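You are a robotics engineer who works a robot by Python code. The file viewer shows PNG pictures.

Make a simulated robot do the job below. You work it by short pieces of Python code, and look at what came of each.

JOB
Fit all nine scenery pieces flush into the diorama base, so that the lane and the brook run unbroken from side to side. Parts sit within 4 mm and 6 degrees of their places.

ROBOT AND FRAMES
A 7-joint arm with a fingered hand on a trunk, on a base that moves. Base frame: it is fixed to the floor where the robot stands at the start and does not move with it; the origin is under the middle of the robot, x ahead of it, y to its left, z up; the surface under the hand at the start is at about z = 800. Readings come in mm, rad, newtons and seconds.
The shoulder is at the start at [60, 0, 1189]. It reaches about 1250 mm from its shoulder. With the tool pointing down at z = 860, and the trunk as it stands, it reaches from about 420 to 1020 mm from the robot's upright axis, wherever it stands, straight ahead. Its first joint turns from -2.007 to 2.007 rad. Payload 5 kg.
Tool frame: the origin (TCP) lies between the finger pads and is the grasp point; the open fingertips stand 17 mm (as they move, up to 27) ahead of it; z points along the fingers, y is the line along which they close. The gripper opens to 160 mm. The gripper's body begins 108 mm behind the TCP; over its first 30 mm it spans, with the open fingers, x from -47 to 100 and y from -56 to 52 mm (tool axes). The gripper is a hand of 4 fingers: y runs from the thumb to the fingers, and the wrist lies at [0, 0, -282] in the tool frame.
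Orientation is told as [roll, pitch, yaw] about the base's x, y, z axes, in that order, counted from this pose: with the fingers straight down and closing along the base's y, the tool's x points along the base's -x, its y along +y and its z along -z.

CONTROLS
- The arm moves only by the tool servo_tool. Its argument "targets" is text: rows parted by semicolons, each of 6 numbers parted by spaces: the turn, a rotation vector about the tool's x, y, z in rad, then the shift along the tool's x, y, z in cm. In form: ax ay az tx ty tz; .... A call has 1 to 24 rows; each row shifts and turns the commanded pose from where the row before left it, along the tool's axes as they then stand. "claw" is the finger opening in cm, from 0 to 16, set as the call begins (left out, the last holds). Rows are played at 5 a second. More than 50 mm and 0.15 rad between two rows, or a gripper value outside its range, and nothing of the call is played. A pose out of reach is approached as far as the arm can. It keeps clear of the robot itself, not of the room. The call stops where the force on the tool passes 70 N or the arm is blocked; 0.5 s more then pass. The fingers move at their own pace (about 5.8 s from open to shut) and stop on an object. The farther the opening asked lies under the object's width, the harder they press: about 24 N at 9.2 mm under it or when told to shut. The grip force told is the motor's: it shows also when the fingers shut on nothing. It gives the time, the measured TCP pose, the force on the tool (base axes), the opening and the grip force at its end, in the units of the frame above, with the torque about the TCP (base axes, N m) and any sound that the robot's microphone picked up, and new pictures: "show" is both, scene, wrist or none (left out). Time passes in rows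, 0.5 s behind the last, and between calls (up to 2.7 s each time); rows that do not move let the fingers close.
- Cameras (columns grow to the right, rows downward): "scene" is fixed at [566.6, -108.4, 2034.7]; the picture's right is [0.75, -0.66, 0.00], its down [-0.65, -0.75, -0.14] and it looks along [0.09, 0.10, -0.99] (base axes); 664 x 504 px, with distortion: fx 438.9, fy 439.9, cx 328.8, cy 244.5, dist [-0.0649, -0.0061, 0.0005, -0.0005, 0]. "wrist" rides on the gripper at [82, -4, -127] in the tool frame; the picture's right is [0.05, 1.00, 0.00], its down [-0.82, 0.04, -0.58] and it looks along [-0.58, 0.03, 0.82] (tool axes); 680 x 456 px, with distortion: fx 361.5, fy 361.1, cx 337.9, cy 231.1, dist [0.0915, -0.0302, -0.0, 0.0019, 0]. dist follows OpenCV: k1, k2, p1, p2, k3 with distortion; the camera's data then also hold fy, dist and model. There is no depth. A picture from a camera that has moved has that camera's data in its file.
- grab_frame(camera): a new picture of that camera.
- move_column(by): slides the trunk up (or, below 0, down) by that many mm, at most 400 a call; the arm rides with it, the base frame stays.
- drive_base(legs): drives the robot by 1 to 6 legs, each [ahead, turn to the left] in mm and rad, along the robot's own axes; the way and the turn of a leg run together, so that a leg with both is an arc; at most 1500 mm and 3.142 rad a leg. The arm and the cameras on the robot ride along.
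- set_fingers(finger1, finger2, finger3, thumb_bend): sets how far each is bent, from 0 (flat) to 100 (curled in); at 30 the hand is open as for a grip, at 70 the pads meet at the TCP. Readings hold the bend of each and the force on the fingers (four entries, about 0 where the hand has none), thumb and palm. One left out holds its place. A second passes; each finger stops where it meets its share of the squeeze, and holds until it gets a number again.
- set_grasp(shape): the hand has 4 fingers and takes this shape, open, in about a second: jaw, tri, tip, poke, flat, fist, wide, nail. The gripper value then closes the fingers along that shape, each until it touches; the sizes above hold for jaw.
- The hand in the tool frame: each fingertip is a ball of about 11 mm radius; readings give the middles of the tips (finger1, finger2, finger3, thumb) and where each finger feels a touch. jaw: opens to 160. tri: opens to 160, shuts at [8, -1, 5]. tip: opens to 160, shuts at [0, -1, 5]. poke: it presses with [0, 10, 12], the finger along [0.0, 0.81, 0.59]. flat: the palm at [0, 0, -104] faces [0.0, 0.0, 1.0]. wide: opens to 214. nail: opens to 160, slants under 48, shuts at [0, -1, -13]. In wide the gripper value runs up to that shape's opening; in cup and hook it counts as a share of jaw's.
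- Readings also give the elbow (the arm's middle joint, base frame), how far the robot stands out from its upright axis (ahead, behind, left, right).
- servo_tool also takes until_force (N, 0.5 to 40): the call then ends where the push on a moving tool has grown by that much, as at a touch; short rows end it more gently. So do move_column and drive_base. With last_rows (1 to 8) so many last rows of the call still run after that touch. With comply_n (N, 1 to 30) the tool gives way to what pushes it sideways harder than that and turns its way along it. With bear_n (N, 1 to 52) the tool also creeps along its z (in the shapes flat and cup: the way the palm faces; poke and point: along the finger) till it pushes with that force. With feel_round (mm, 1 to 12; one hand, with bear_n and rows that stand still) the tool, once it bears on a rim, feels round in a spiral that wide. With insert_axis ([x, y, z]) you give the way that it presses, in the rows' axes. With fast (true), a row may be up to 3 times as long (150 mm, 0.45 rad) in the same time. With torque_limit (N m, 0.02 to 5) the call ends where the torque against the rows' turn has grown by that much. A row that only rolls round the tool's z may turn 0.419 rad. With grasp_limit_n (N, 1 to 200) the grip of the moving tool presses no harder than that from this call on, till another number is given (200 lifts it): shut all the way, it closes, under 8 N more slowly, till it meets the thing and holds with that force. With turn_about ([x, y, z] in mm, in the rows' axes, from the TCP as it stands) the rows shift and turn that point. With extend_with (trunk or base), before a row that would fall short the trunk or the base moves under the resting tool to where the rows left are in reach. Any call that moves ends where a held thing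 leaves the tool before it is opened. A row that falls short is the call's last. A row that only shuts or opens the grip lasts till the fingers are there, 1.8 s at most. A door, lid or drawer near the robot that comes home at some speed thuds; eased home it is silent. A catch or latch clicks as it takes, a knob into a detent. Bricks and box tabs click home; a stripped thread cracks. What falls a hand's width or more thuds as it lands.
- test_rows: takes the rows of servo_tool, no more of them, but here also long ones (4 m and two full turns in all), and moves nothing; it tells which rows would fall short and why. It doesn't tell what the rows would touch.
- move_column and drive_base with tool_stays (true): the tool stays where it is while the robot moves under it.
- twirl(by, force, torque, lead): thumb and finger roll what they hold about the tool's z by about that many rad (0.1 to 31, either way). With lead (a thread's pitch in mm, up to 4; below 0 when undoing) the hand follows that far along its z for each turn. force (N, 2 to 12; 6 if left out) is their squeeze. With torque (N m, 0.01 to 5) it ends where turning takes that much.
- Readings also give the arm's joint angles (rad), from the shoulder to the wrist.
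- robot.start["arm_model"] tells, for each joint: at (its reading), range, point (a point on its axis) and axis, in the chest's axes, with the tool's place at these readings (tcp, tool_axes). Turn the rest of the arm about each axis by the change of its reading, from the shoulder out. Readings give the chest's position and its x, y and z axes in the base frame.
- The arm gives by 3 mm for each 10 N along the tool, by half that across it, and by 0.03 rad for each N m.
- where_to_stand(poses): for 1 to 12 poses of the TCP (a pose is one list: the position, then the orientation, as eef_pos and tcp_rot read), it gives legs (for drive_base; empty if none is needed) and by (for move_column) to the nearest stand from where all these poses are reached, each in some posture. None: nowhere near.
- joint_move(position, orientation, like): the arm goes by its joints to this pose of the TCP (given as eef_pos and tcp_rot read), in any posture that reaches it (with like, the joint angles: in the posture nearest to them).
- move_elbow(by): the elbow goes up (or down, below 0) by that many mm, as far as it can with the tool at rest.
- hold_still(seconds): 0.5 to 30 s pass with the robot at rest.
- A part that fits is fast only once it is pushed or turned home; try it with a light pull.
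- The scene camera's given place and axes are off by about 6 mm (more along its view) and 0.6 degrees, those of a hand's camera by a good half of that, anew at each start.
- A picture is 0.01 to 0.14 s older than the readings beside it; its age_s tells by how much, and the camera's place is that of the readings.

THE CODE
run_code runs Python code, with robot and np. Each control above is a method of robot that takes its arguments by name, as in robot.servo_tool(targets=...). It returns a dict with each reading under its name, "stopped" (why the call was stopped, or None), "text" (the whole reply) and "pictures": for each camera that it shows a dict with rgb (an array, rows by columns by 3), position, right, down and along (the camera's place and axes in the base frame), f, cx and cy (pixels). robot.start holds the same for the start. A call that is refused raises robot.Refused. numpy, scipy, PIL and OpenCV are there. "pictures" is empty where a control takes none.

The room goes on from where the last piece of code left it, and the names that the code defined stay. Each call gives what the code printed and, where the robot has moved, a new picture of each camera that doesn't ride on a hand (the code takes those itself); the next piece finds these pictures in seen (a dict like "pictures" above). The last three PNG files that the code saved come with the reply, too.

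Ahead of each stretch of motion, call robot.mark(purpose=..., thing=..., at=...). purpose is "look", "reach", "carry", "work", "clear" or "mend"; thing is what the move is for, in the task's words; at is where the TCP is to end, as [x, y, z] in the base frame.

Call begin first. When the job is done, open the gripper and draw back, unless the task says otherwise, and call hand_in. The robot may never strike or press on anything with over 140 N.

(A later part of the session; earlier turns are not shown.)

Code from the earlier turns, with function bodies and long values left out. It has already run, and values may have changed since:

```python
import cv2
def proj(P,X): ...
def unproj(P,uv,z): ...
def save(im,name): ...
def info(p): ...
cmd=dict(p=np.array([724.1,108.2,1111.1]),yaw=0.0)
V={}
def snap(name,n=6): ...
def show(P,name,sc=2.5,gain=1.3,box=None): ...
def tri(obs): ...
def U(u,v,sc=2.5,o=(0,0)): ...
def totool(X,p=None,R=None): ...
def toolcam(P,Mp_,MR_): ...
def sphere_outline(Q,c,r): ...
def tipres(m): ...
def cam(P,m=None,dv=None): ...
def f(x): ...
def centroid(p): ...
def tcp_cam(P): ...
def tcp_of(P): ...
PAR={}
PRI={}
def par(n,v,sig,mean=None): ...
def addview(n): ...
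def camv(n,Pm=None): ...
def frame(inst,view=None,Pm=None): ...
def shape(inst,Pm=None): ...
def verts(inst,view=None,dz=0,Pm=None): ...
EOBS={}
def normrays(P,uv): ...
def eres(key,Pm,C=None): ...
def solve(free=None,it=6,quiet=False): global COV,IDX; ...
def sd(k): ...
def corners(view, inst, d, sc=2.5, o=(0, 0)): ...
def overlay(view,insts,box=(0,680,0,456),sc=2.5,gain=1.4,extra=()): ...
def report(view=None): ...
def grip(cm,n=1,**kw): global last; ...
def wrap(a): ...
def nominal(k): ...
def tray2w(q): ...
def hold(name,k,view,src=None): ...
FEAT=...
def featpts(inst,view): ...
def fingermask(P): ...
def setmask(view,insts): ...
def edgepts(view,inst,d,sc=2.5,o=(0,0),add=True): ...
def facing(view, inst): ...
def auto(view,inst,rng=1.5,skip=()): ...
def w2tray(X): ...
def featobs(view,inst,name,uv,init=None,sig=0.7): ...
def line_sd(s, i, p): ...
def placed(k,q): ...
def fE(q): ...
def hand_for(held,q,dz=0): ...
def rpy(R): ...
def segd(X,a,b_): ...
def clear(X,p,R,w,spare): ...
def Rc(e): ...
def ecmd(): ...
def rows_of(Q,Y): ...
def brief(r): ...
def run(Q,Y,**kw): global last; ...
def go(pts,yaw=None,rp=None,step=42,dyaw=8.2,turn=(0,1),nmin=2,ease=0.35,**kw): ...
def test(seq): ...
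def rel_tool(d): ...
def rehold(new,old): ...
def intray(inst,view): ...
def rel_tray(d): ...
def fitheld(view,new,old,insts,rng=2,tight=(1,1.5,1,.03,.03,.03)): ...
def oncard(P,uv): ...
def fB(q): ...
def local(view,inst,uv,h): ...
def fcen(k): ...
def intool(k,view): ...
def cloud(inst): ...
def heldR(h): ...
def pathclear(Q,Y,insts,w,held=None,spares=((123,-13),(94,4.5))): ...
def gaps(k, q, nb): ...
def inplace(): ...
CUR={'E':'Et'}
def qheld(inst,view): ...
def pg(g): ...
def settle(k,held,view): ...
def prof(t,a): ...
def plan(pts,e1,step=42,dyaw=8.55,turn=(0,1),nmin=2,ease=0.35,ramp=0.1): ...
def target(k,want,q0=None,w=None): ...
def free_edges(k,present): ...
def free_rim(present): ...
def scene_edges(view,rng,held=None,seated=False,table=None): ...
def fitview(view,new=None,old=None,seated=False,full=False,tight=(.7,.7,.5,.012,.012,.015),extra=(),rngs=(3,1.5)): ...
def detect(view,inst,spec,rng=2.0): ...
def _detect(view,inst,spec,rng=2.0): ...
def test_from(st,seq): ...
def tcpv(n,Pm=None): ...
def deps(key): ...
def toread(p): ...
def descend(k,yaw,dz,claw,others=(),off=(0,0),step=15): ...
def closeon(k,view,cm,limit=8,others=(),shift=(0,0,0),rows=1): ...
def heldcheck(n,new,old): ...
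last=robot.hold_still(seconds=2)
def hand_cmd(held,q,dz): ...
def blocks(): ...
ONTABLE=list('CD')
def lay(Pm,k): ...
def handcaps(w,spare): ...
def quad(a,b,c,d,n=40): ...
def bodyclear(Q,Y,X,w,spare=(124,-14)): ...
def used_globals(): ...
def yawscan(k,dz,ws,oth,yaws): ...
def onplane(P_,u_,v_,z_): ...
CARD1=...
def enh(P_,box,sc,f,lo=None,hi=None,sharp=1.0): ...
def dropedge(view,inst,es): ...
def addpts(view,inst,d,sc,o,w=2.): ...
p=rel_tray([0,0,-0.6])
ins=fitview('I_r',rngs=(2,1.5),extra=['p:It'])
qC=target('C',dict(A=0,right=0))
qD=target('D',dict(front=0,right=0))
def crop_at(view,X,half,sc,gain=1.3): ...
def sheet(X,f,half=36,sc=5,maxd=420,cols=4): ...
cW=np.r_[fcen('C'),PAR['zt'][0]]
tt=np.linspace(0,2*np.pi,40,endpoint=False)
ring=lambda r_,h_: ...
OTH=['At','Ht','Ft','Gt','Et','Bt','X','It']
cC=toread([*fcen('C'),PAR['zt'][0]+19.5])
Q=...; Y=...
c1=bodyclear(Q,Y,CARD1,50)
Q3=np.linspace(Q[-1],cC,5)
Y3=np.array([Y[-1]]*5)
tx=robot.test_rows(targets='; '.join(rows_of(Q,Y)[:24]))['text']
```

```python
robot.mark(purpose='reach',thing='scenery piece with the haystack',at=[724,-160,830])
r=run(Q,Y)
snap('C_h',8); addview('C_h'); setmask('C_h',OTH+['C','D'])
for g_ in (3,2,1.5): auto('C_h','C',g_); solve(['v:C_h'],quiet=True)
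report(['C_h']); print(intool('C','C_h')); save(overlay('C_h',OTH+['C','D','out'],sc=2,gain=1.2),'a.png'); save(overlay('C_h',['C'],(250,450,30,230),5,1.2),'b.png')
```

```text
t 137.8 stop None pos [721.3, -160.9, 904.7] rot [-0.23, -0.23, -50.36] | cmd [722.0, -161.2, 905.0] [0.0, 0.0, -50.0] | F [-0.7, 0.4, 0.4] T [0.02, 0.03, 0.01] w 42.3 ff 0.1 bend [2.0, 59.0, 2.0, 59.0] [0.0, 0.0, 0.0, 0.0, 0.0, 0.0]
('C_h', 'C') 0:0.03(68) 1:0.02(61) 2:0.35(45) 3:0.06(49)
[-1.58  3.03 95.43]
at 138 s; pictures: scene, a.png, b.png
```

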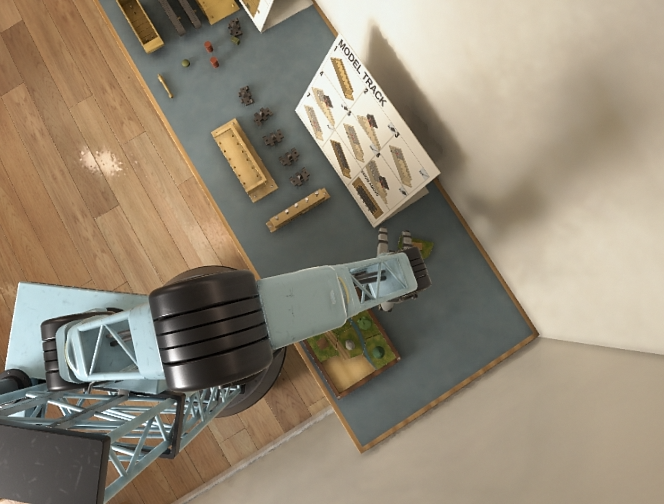

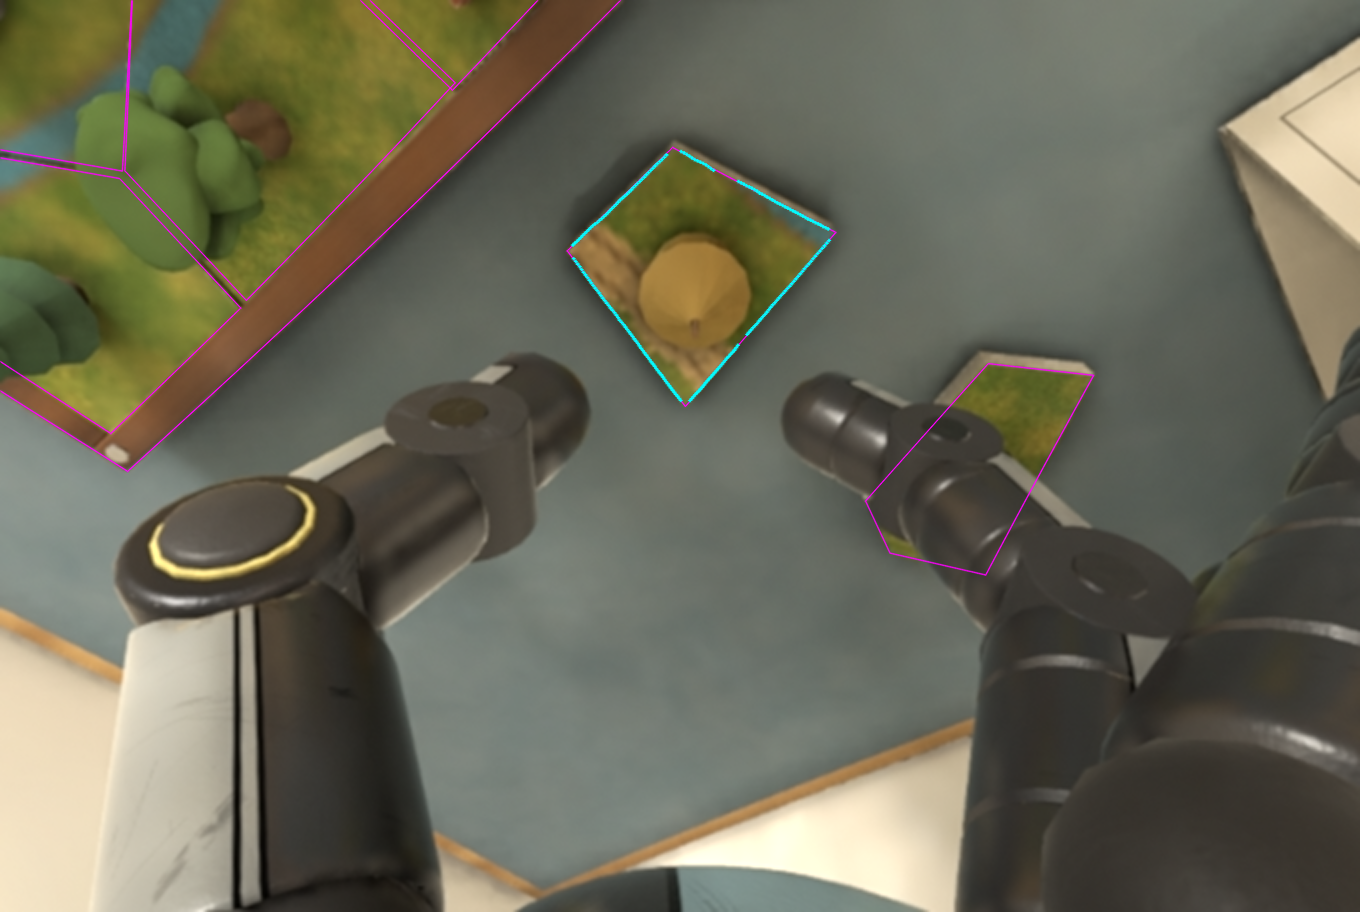

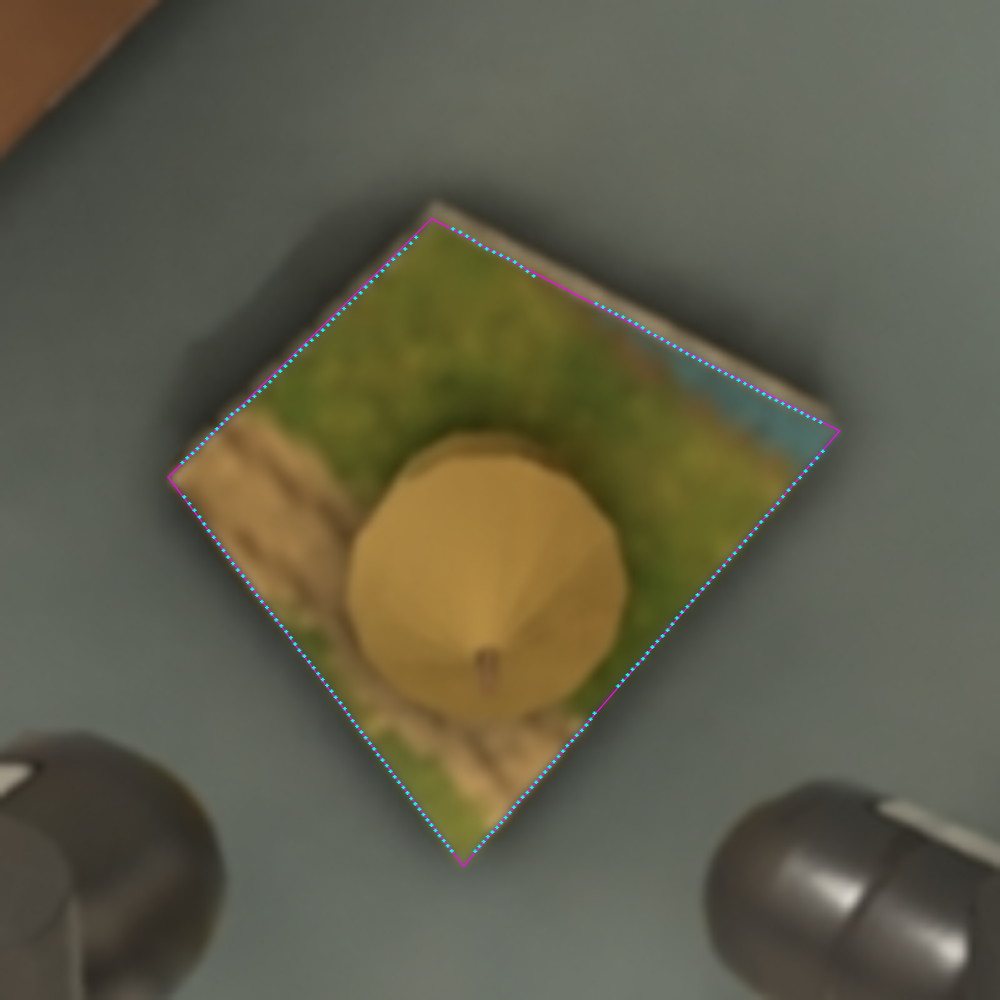

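```python
scene_edges('C_h',1.5); solve(it=2)
cW=np.r_[fcen('C'),PAR['zt'][0]]; C_=camv('C_h'); img=V['C_h']['rgb'].astype(np.float32)
ang=np.radians(np.arange(0,360,3.)); rr=np.arange(14.5,19.5,.05); rad=[]
for a_ in ang:
    uv=proj(C_,cW+np.c_[rr*np.cos(a_),rr*np.sin(a_),np.full(len(rr),18.)]).astype(np.float32)
    pr_=cv2.remap(img,uv[None,:,0],uv[None,:,1],cv2.INTER_CUBIC)[0][:,0]; g_=-np.gradient(cv2.GaussianBlur(pr_[None],(0,0),5)[0]); g_=np.clip(g_-g_.max()*.5,0,None); rad.append((g_*rr).sum()/g_.sum())
rad=np.array(rad); A_=np.c_[np.ones(len(ang)),np.cos(ang),np.sin(ang)]; co=np.linalg.lstsq(A_,rad,rcond=None)[0]; res=rad-A_@co; print(co)
for n_ in range(8,17): z_=(res*np.exp(1j*n_*ang)).mean()*2; print(n_,round(abs(z_),3),round(np.degrees(np.angle(z_))/n_,1))
# crates
o1=(363,343);o2=(218,380);o3=(286,304)
tops={'a':[('B_h',(115,195),o1),('H_p',(620-360,194),o2),('over5',(938-720,175),o3)],'b':[('B_h',(250,183),o1),('H_p',(662-360,265),o2),('over5',(1000-720,229),o3)],'c':[('B_h',(268,295),o1),('H_p',(485-360,309),o2),('over5',(882-720,288),o3)],'d':[('B_h',(130,306),o1),('H_p',(440-360,236),o2),('over5',(822-720,230),o3)]}
cD=np.r_[fcen('D'),PAR['zt'][0]]; CR={}
for n_,ob in tops.items():
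    Xw,res=tri([(camv(v_),[U(*u_,6,o_)]) for v_,u_,o_ in ob]); CR[n_]=Xw-cD; print(n_,CR[n_].round(1),res)
for a_,b_2 in ('ab','bc','cd','da'): d_=CR[b_2]-CR[a_]; print(a_,b_2,np.linalg.norm(d_[:2]).round(1),np.degrees(np.arctan2(d_[1],d_[0])).round(1))
for v_,us,o_ in (('B_h',[(113,46),(243,41)],o1),('H_p',[(462-360,68),(632-360,44)],o2)):
    X_=unproj(camv(v_),[U(*u_,6,o_) for u_ in us],PAR['zt'][0])-cD; d_=X_[1]-X_[0]; print(v_,X_.round(1).tolist(),np.linalg.norm(d_).round(1),np.degrees(np.arctan2(d_[1],d_[0])).round(1))
print(np.degrees(PAR['p:D'][2]))
```

```text
cost 706.9 mount [ 3.5266 -1.3487 -4.6062  0.0061 -0.0044  0.0022] zt [809.8] th [8.4] zb [823.7]
[16.90435037 -0.12982507  0.29688769]
8 0.109 -17.8
9 0.083 -7.2
10 0.125 16.8
11 0.018 14.7
12 0.083 9.7
13 0.04 2.8
14 0.137 -4.1
15 0.066 -3.3
16 0.052 -4.4
a [-17.5   4.2  25.6] [0.1, 0.1, 0.2]
b [-4.2 18.  25.8] [0.1, 0.4, 0.4]
c [15.9 -1.5 26.1] [0.2, 0.1, 0.3]
d [  0.7 -15.3  26.3] [0.2, 0.5, 0.6]
a b 19.2 46.1
b c 28.0 -44.1
c d 20.5 -137.8
d a 26.7 133.0
B_h [[-15.4, 4.8, 0.0], [-0.1, 17.4, 0.0]] 19.8 39.5
H_p [[-0.1, -16.4, 0.0], [-15.5, 5.2, 0.0]] 26.6 125.4
-145.69870958949792
at 138 s; pictures: none, as the robot has not moved
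```

```python
FEAT['D']=(11.5,15,26.5)
d=descend('C',-55,20.0,4.8,others=(),off=(-0.1,0.3),step=17); print(last['fingertips'])
```

```text
t 139.7 stop None pos [723.0, -159.9, 828.5] rot [-0.34, -0.11, -55.23] | cmd [724.0, -160.8, 829.8] [0.0, 0.0, -55.0] | F [-0.6, 0.3, 0.6] T [-0.02, -0.01, 0.0] w 47.3 ff 0.0 bend [2.0, 58.0, 2.0, 58.0] [0.0, 0.0, 0.0, 0.0, 0.0, 0.0]
('C_l', 'C') 0:0.18(39) 1:0.11(25) 2:0.68(39) 3:0.05(79)
centre in tool [-1.97 -0.36 20.88]
[[29.8, 123.4, -14.9], [0.4, 33.8, 5.4], [-30.0, 123.2, -15.0], [0.0, -36.3, 4.4]]
at 140 s; pictures: scene, a.png
```

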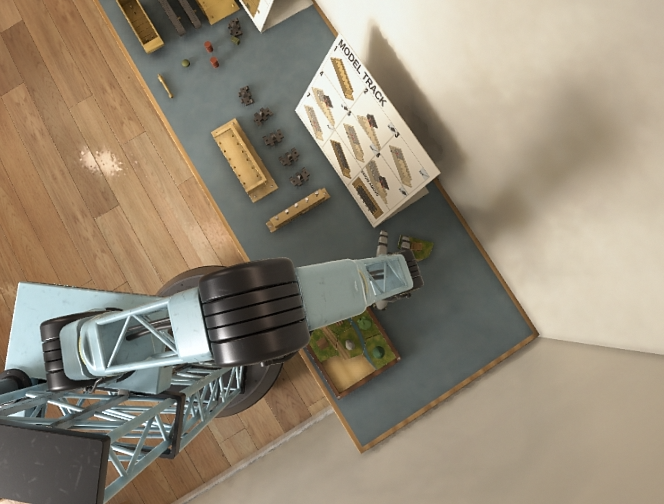

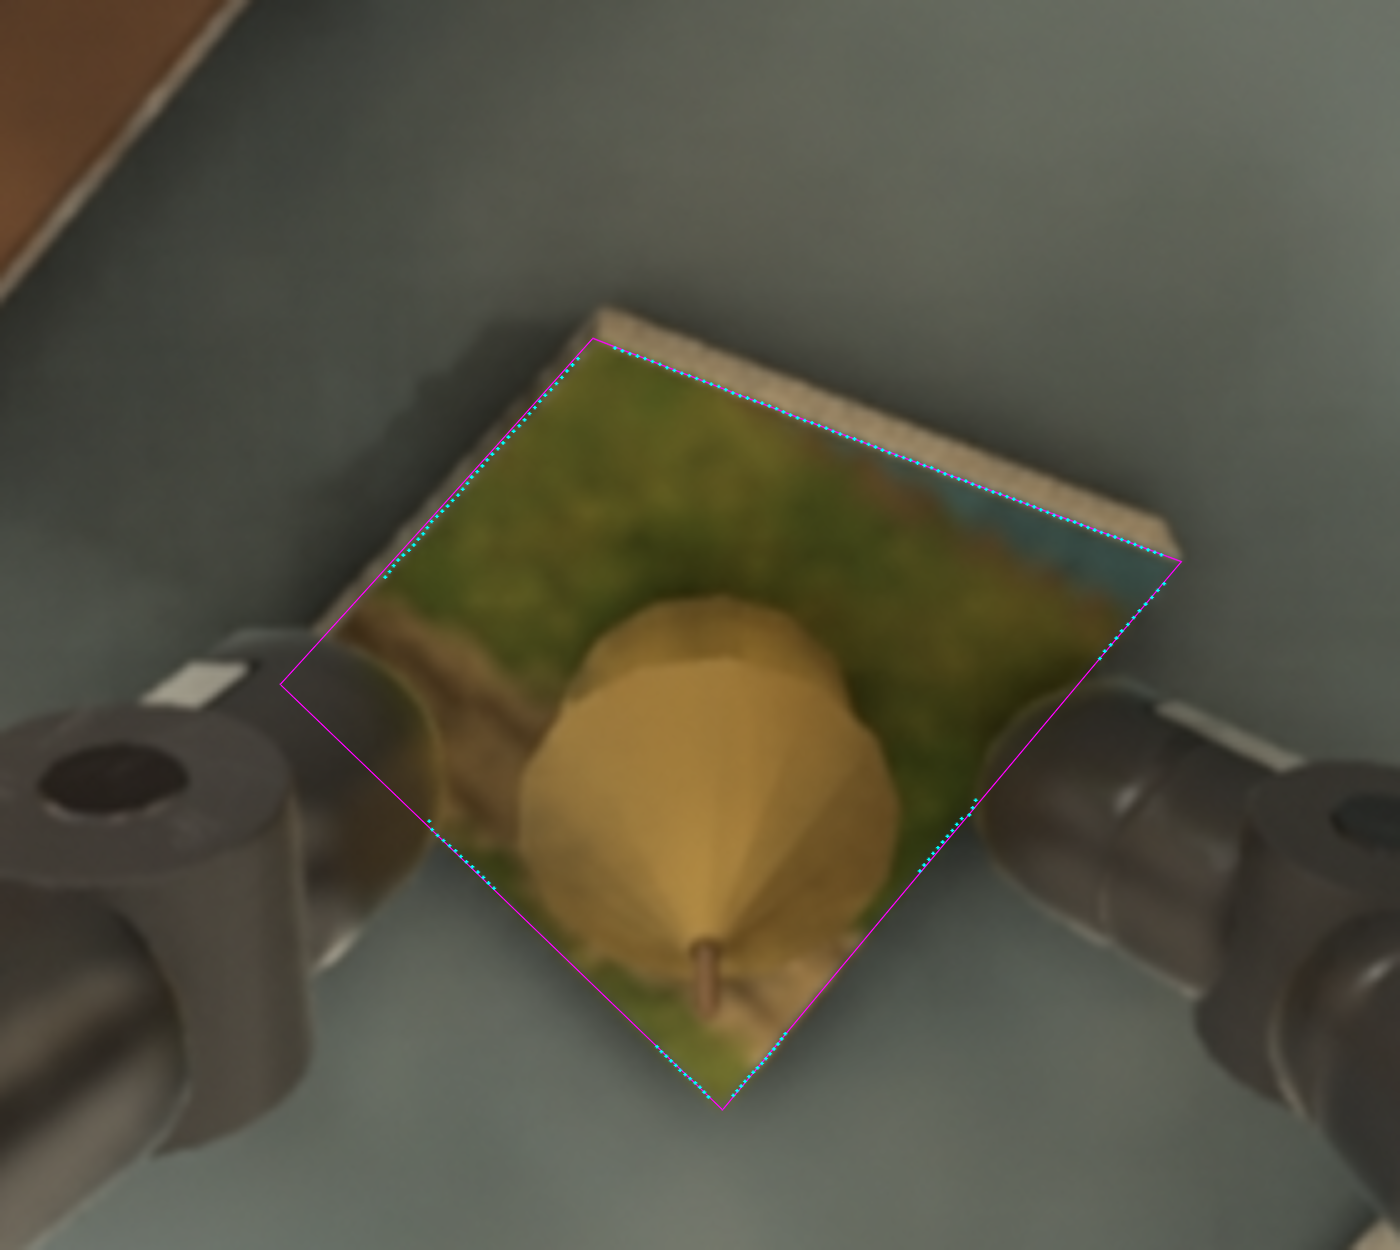

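```python
for (v_,i_),o_ in EOBS.items():
    if i_=='C' and v_ not in('C_h','C_l'): o_['w']=o_['w']*0.4
solve(it=2); report(['C_h','C_l']); print(intool('C','C_l'),info(shape('C')))
pT,RT=tcpv('C_l')
for u1,u2 in (((487,652),(707,946)),((489,686),(707,1010))):
    Xw,res=tri([(camv('C_h'),[U(*u1,5,(250,30))]),(camv('C_l'),[U(*u2,5,(200,50))])]); print(((Xw-pT)@RT).round(1),(Xw-np.r_[fcen('C'),PAR['zt'][0]]).round(1),res)
print('tcp-cmd in tool',((np.array(last['eef_pos'])-cmd['p'])@RT).round(1))
cW=np.r_[fcen('C'),PAR['zt'][0]]; save(overlay('C_l',['C'],(260,420,130,280),7,1.3,extra=[ring(14.7,0),ring(16.9,18)]),'a.png')
```

```text
cost 626.4 mount [ 3.553  -1.3209 -4.6977  0.0063 -0.0042  0.0019] zt [809.8] th [8.4] zb [823.7]
('C_h', 'C') 0:-0.04(69) 1:-0.01(61) 2:0.09(45) 3:-0.05(49)
('C_h', 'out') 1:-0.01(40)
('C_h', 'D') 0:-0.01(30) 1:-0.06(6) 2:0.22(4) 3:-0.14(11) 4:0.04(31)
('C_l', 'C') 0:0.14(39) 1:0.09(25) 2:0.40(39) 3:0.04(79)
[-1.86 -0.32 20.69] v0<80> 78.0 v1<70> 68.6 v2<98> 45.2 v3<112> 55.9
[ -0.9  -0.5 -16. ] [-0.6  0.9 36.7] [0.1, 0.1]
[ -1.5  -0.4 -23.5] [-0.1  0.5 44.2] [0.0, 0.0]
tcp-cmd in tool [ 1.3 -0.3  1.3]
at 140 s; pictures: a.png
```

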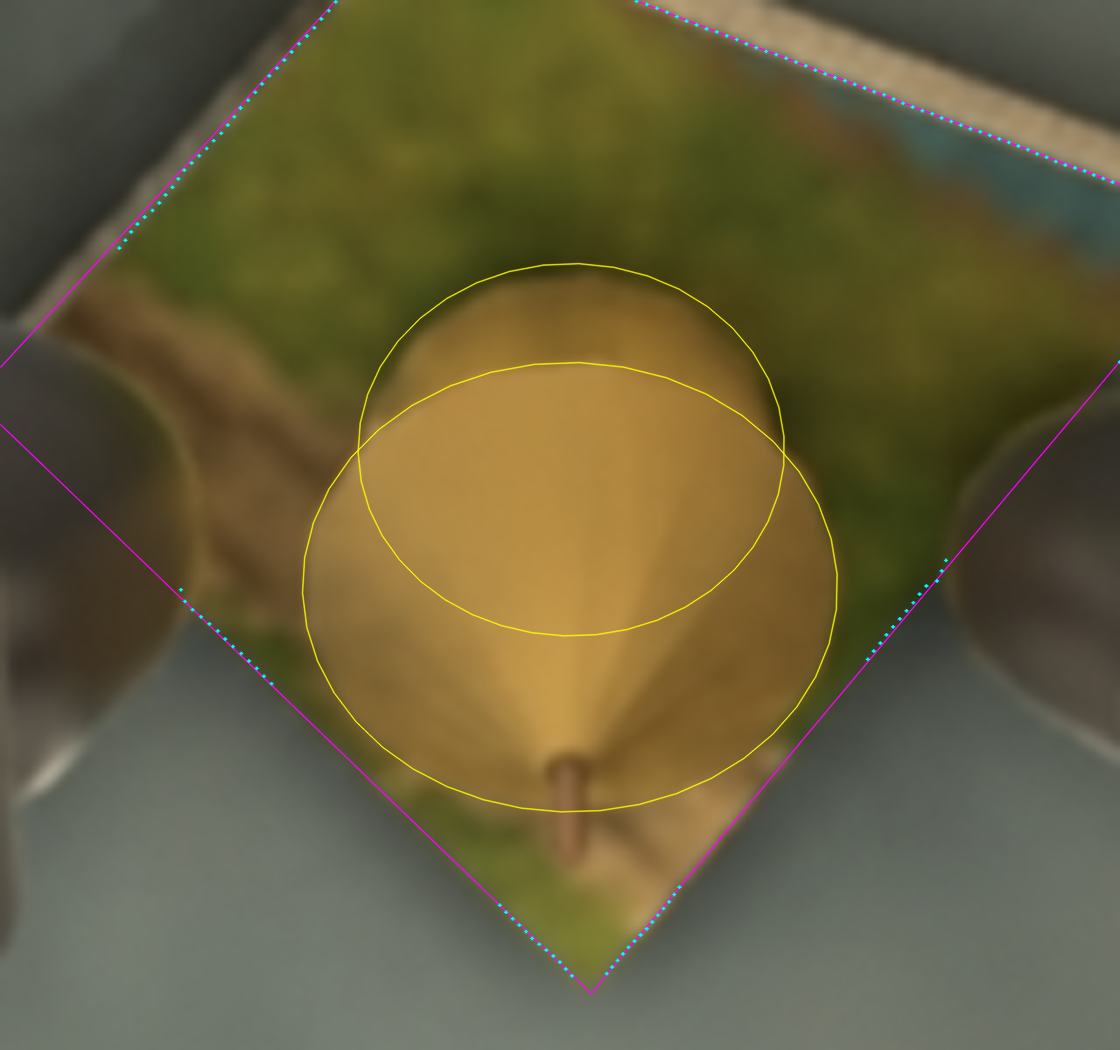

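```python
def closeon(k,view,cm,limit=8,others=(),shift=(0,0,0),rows=1):
    p=rel_tool(shift); r=run(np.array([cmd['p']]+[p]*rows),np.array([ecmd()]*(rows+1)),claw=cm,grasp_limit_n=limit)
    print([l for l in r['text'].split('\n') if l.startswith(('touch','mean','fingertips'))])
    n=k+'_g'; snap(n,8); p,R=tcpv(view); V[n]['tcp']=(p+V[n]['eef']-V[view]['eef'],R); addview(n); hold(k+'h',k,n); PRI['p:'+k+'h'][1][3:5]=.02; PRI['p:'+k+'h'][1][2]=.7; setmask(n,[k+'h']+list(others))
    for g_ in (2.5,2,1.5): auto(n,k+'h',g_); solve(['p:'+k+'h'],quiet=True)
    report([n]); print(PAR['p:'+k+'h'][:3],np.degrees(PAR['p:'+k+'h'][3:])); save(overlay(n,[k+'h'],(200,480,50,300),5,1.2),'b.png')
closeon('C','C_l',2.3,limit=6.5,shift=(-1.3,0,1.6),rows=7)
```

```text
t 141.6 stop None pos [725.7, -161.6, 828.8] rot [-0.34, 0.0, -55.35] | cmd [724.7, -161.8, 828.2] [0.0, 0.0, -55.0] | F [-1.3, -1.8, 0.9] T [0.01, 0.05, 0.01] w 29.6 ff 6.3 bend [23.0, 64.0, 26.0, 62.0] [0.0, 4.8, 0.0, 0.0, 6.2, 0.0]
['mean force: [0.04, 0.08, 0.36]', 'fingertips: [[30.3, 98.9, 2.2], [0.0, 23.1, 5.3], [-30.0, 96.2, 3.9], [0.0, -26.9, 4.6]]', 'touch: [-, [0.2, 15.6, 1.2], -, [-0.5, -20.5, 3.5]]']
('C_g', 'Ch') 0:-0.03(6) 1:0.02(21) 2:-0.11(36) 3:0.02(80)
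[-0.48728615 -1.69243621 20.99100579] [  0.85974156   0.07595005 152.84458088]
at 142 s; pictures: scene, b.png
```

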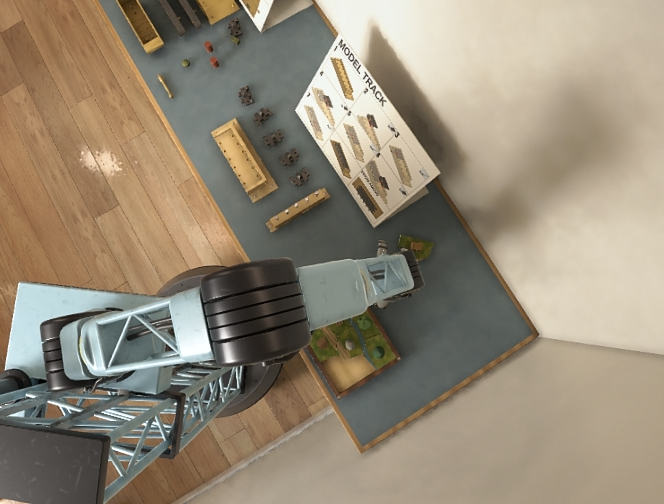

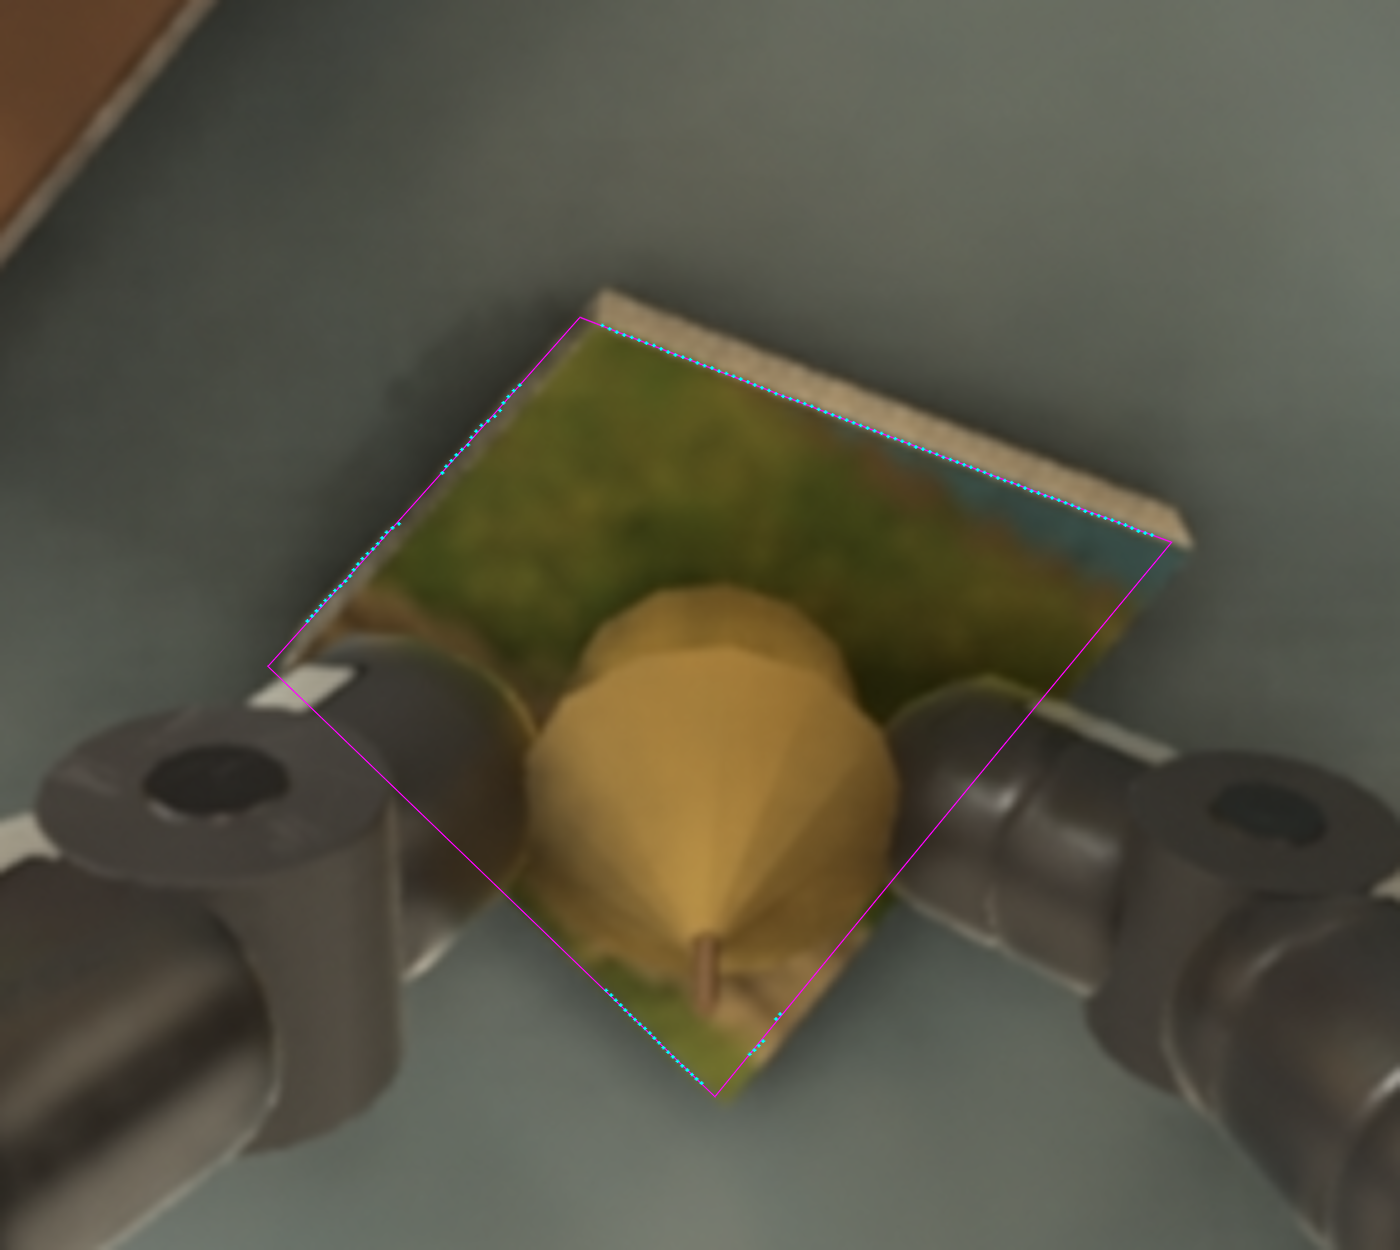

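```python
corners('C_g','Ch',{3:(595,323),0:(1192,549),1:(725,1108),2:(287,673)},5,(200,50)); PRI['p:Ch'][1][2]=1.5; PRI['p:Ch'][1][3:5]=.05
for _ in range(2): solve(['p:Ch'],quiet=True)
for g_ in (1.5,1.0): auto('C_g','Ch',g_); solve(['p:Ch'],quiet=True)
report(['C_g']); print(PAR['p:Ch'][:3],np.degrees(PAR['p:Ch'][3:]))
robot.mark(purpose='carry',thing='scenery piece with the haystack',at=[518,-296,844]); ONTABLE[:]=['D']
r=go([cmd['p']+[-1,-1,24]],step=9)
snap('C2_g',8); fitheld('C2_g','Ch1','Ch',[],tight=(3,3,3,.1,.1,.1))
for g_ in (2.5,1.5,1.2): auto('C2_g','Ch1',g_); solve(['p:Ch1'],quiet=True)
report(['C2_g']); print(PAR['p:Ch1'][:3],np.degrees(PAR['p:Ch1'][3:])); save(overlay('C2_g',['Ch1'],(200,480,50,300),5,1.3),'b.png'); print([l for l in r['text'].split('\n') if l.startswith(('touch','fingertips'))])
```

```text
('C_g', 'Ch') 0:-0.01(47) 1:-0.02(23) 2:-0.06(51) 3:-0.01(80)
[-0.50396544 -0.26018441 19.45061793] [  0.57207814  -0.18129656 152.65022619]
t 142.7 stop None pos [724.8, -162.4, 852.9] rot [-0.29, -0.11, -55.12] | cmd [723.7, -162.8, 852.2] [0.0, 0.0, -55.0] | F [0.2, 0.3, 0.0] T [-0.01, 0.0, 0.01] w 29.2 ff 6.4 bend [27.0, 64.0, 27.0, 62.0] [0.0, 4.9, 0.0, 0.0, 5.1, 0.0]
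('C2_g', 'Ch1') 0:0.00(35) 1:-0.00(18) 2:0.00(41) 3:-0.00(80)
[-0.62585109  0.03479006 19.60826675] [  0.06688544  -0.17781026 152.55030986]
['fingertips: [[30.2, 94.8, 3.9], [0.0, 23.1, 5.3], [-30.7, 93.7, 3.4], [0.0, -26.9, 4.6]]', 'touch: [-, [1.2, 16.5, 1.8], -, [0.1, -16.6, 0.9]]']
at 143 s; pictures: scene, b.png
```

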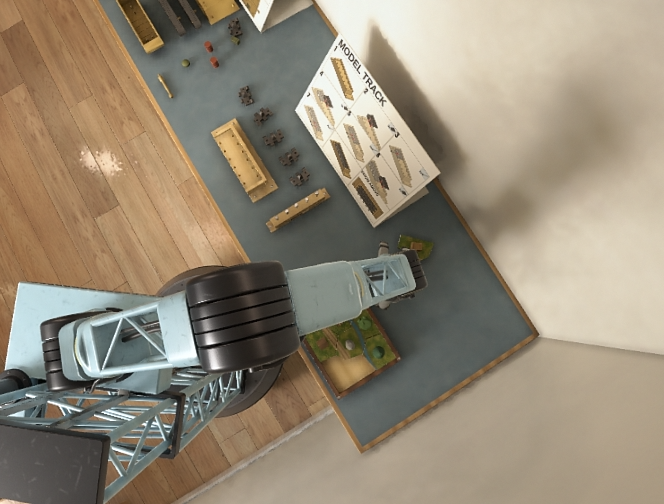

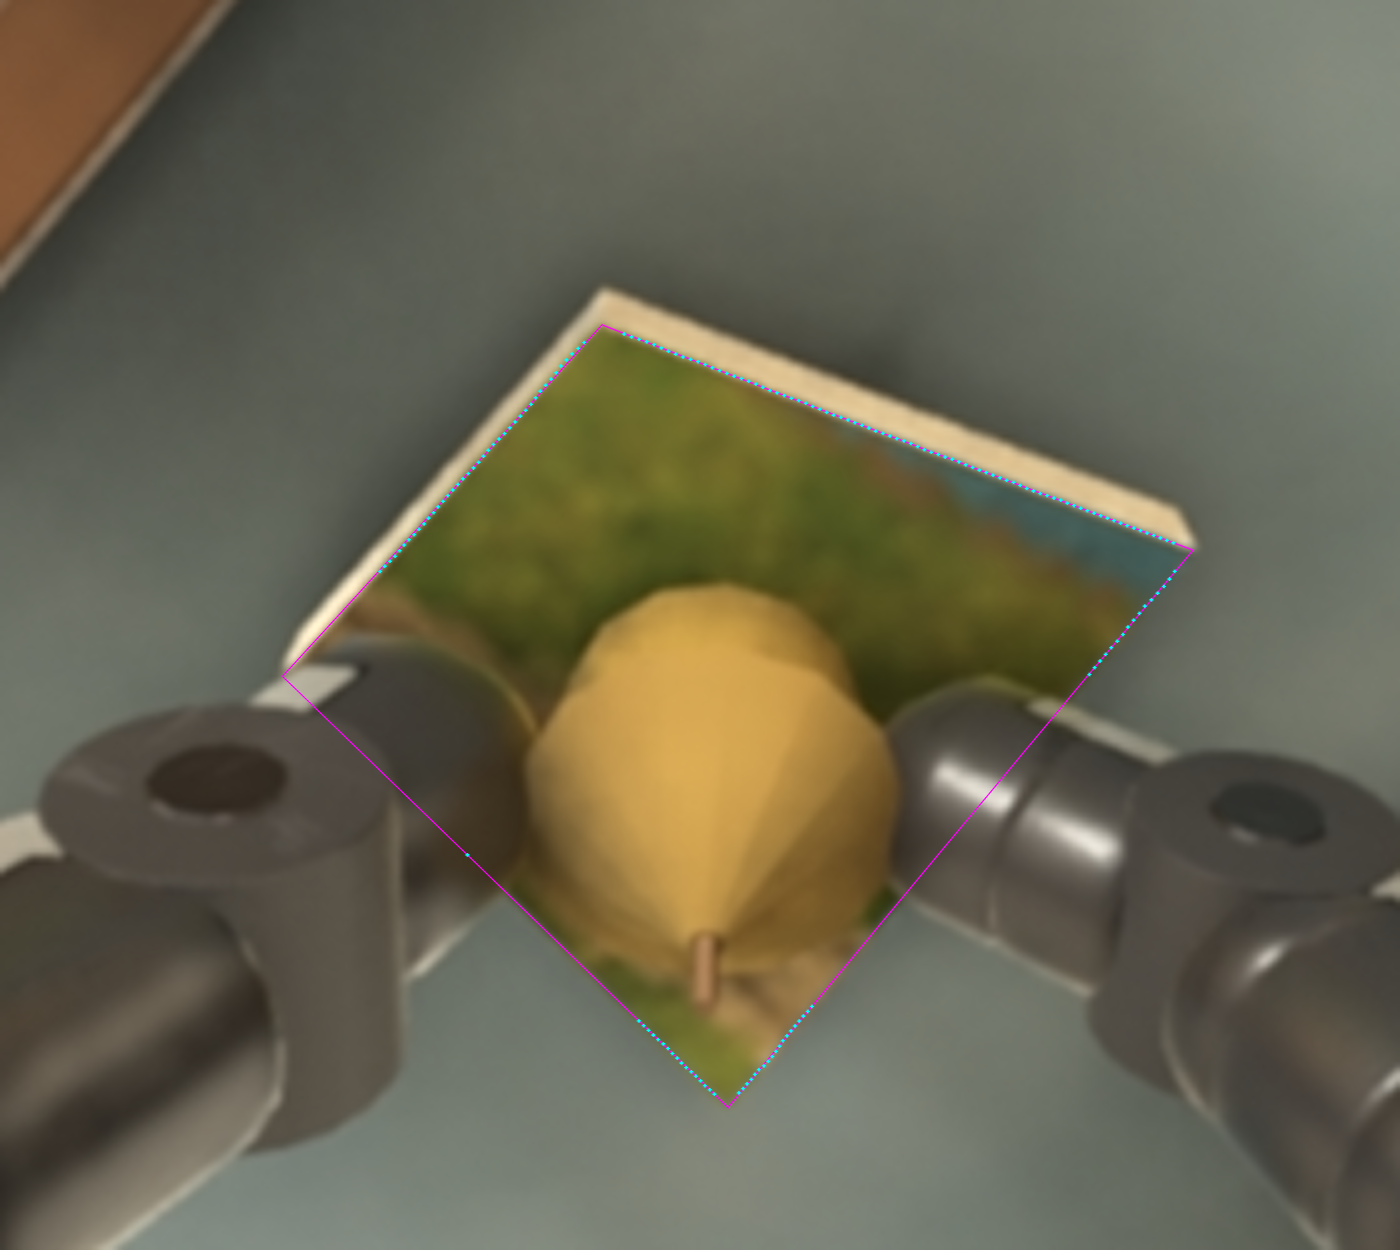

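```python
solve(it=2)
qC=target('C',dict(A=0,right=0)); qCh=qC+[-5,1.7,-0.006]
pH,eH=hand_cmd('Ch1',qCh,14.5); print(pH,eH,pg(gaps('C',qCh,inplace())))
Q,Y=plan([(723,-163,905),(715,-168,958),(pH[0]+8,pH[1]+5,965),(pH[0]-1,pH[1],915),(pH[0],pH[1],885),pH],eH,step=28,turn=(.15,.78),ease=.3)
m=pathclear(Q,Y,OTH+['D'],29,'Ch1',spares=((100,2),(94,4.5))); tx=robot.test_rows(targets='; '.join(rows_of(Q,Y)[:24]))['text']; print(tx)
if m>8 and len(Q)<=25 and tx.startswith('every'):
    r=run(Q,Y); snap('C_p',8); ONTABLE[:]=[]; ins=fitview('C_p','Ch2','Ch1',rngs=(2.5,1.5)); save(overlay('C_p',ins,(140,560,0,340),3,1.2),'a.png')
```

```text
cost 630.5 mount [ 3.549  -1.3216 -4.6551  0.0063 -0.0042  0.0019] zt [809.8] th [8.4] zb [823.6]
C target [ -99.43 -232.65] 1.09 {'right': [-0.02, 0.02], 'I': [2.5, 2.54], 'A': [0.03, -0.03]}
[ 515.53599689 -290.22083191  857.776328  ] [  -0.10921806    0.22103593 -160.97689725] {'right': [1.46, 1.96], 'I': [1.72, 2.02], 'A': [4.51, 4.79]}
rows 22 {'At': (25.0, 'tile', 19.1), 'Ht': (38.3, 'tile', 7.4), 'Ft': (77.2, 'tile', 7.8), 'Gt': (52.7, 'tile', 17.1), 'Et': (97.7, 'tile', 10.4), 'Bt': (117.3, 'tile', 12.3), 'X': (50.0, 'tile', 8.1), 'It': (22.3, 'tile', 19.1), 'D': (18.2, 'f3', 0.0)}
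every row is in reach
fingertips at the last pose, as now bent (base frame): [[574.0, -369.0, 855.0], [522.0, -311.0, 854.0], [516.0, -388.0, 855.0], [506.0, -263.0, 855.0]]
t 147.4 stop None pos [514.5, -287.6, 859.0] rot [0.0, 0.29, -161.06] | cmd [515.5, -290.2, 857.8] [-0.11, 0.22, -160.98] | F [-0.5, 0.6, 0.0] T [0.01, 0.01, 0.01] w 29.2 ff 6.5 bend [27.0, 64.0, 27.0, 62.0] [0.1, 4.8, 0.0, 0.0, 5.1, 0.0]
('C_p', 'At') 2:-0.02(74)
('C_p', 'It') 1:-0.15(6) 2:0.04(31)
('C_p', 'out') 1:0.18(220)
('C_p', 'in') 1:0.30(26) 2:-0.92(44)
('C_p', 'Ch2') 0:-0.00(36) 1:-0.02(20) 3:-0.01(80)
(array([-104.86940665, -229.19197089,   16.10005239]), array([-0.12837843,  0.06578469,  0.73792898])) {'right': [3.21, 3.73], 'I': [0.08, 0.4], 'A': [4.62, 4.91]}
tcp-cmd in tray axes [-0.38  2.25  1.56] [0.14 0.03 0.06]
at 147 s; pictures: scene, a.png
```

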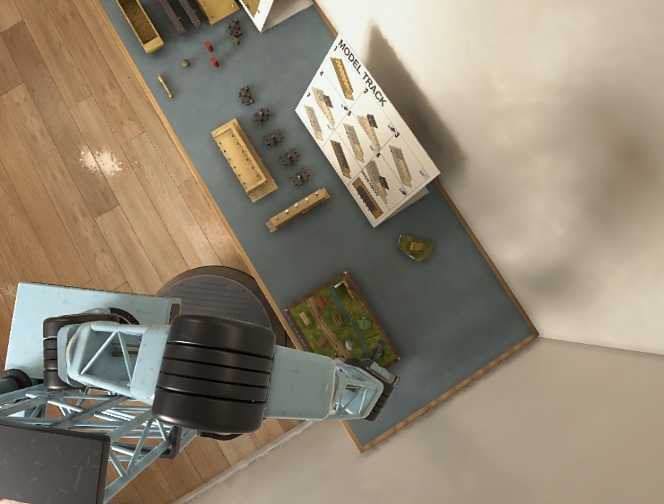

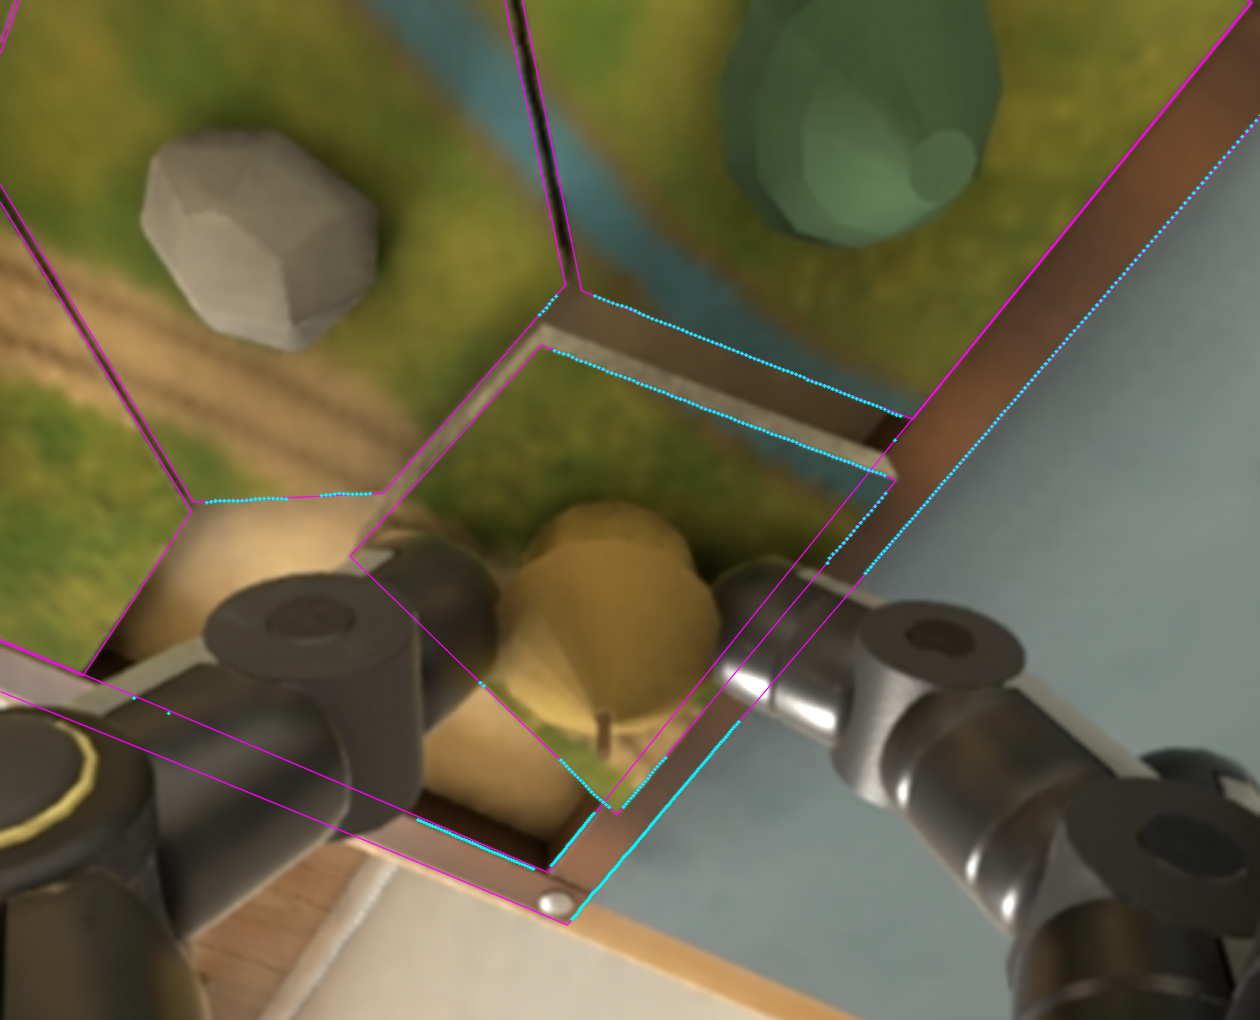

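```python
r=go([rel_tray([0.5,-1.1,-3]),rel_tray([0.8,-1.1,-10.5]),rel_tray([1.2,-1.1,-13.6]),rel_tray([5.0,-2.8,-14.2]),rel_tray([5.9,-3.6,-15.5])],step=3.5,ease=0.2,until_force=8)
snap('C_s',8); ins=fitview('C_s','Ch3','Ch2',seated=True,rngs=(2,1.5))
save(overlay('C_s',ins,(140,560,0,340),3,1.3),'a.png'); show(V['C_s'],'b.png',3,1.3,(140,560,0,340))
```

```text
t 149.1 stop None pos [520.2, -293.5, 844.1] rot [0.0, 0.29, -161.06] | cmd [520.8, -294.7, 842.3] [-0.11, 0.22, -160.98] | F [-0.9, 1.0, -0.9] T [0.0, 0.04, 0.01] w 29.2 ff 6.5 bend [27.0, 64.0, 27.0, 62.0] [0.1, 4.7, 0.1, 0.1, 5.9, 0.0]
('C_s', 'It') 2:0.02(41)
('C_s', 'out') 1:-0.01(233)
('C_s', 'in') 1:0.06(48) 2:-0.31(47)
('C_s', 'Ch3') 1:-0.02(23)
(array([ -99.7269881 , -232.81795568,    0.6887297 ]), array([-0.17054008,  0.24991082,  0.31486372])) {'right': [-0.69, 0.41], 'I': [2.4, 3.05], 'A': [0.05, 0.75]}
tcp-cmd in tray axes [-0.76  2.06  1.54] [0.08 0.02 0.03]
at 149 s; pictures: scene, a.png, b.png
```

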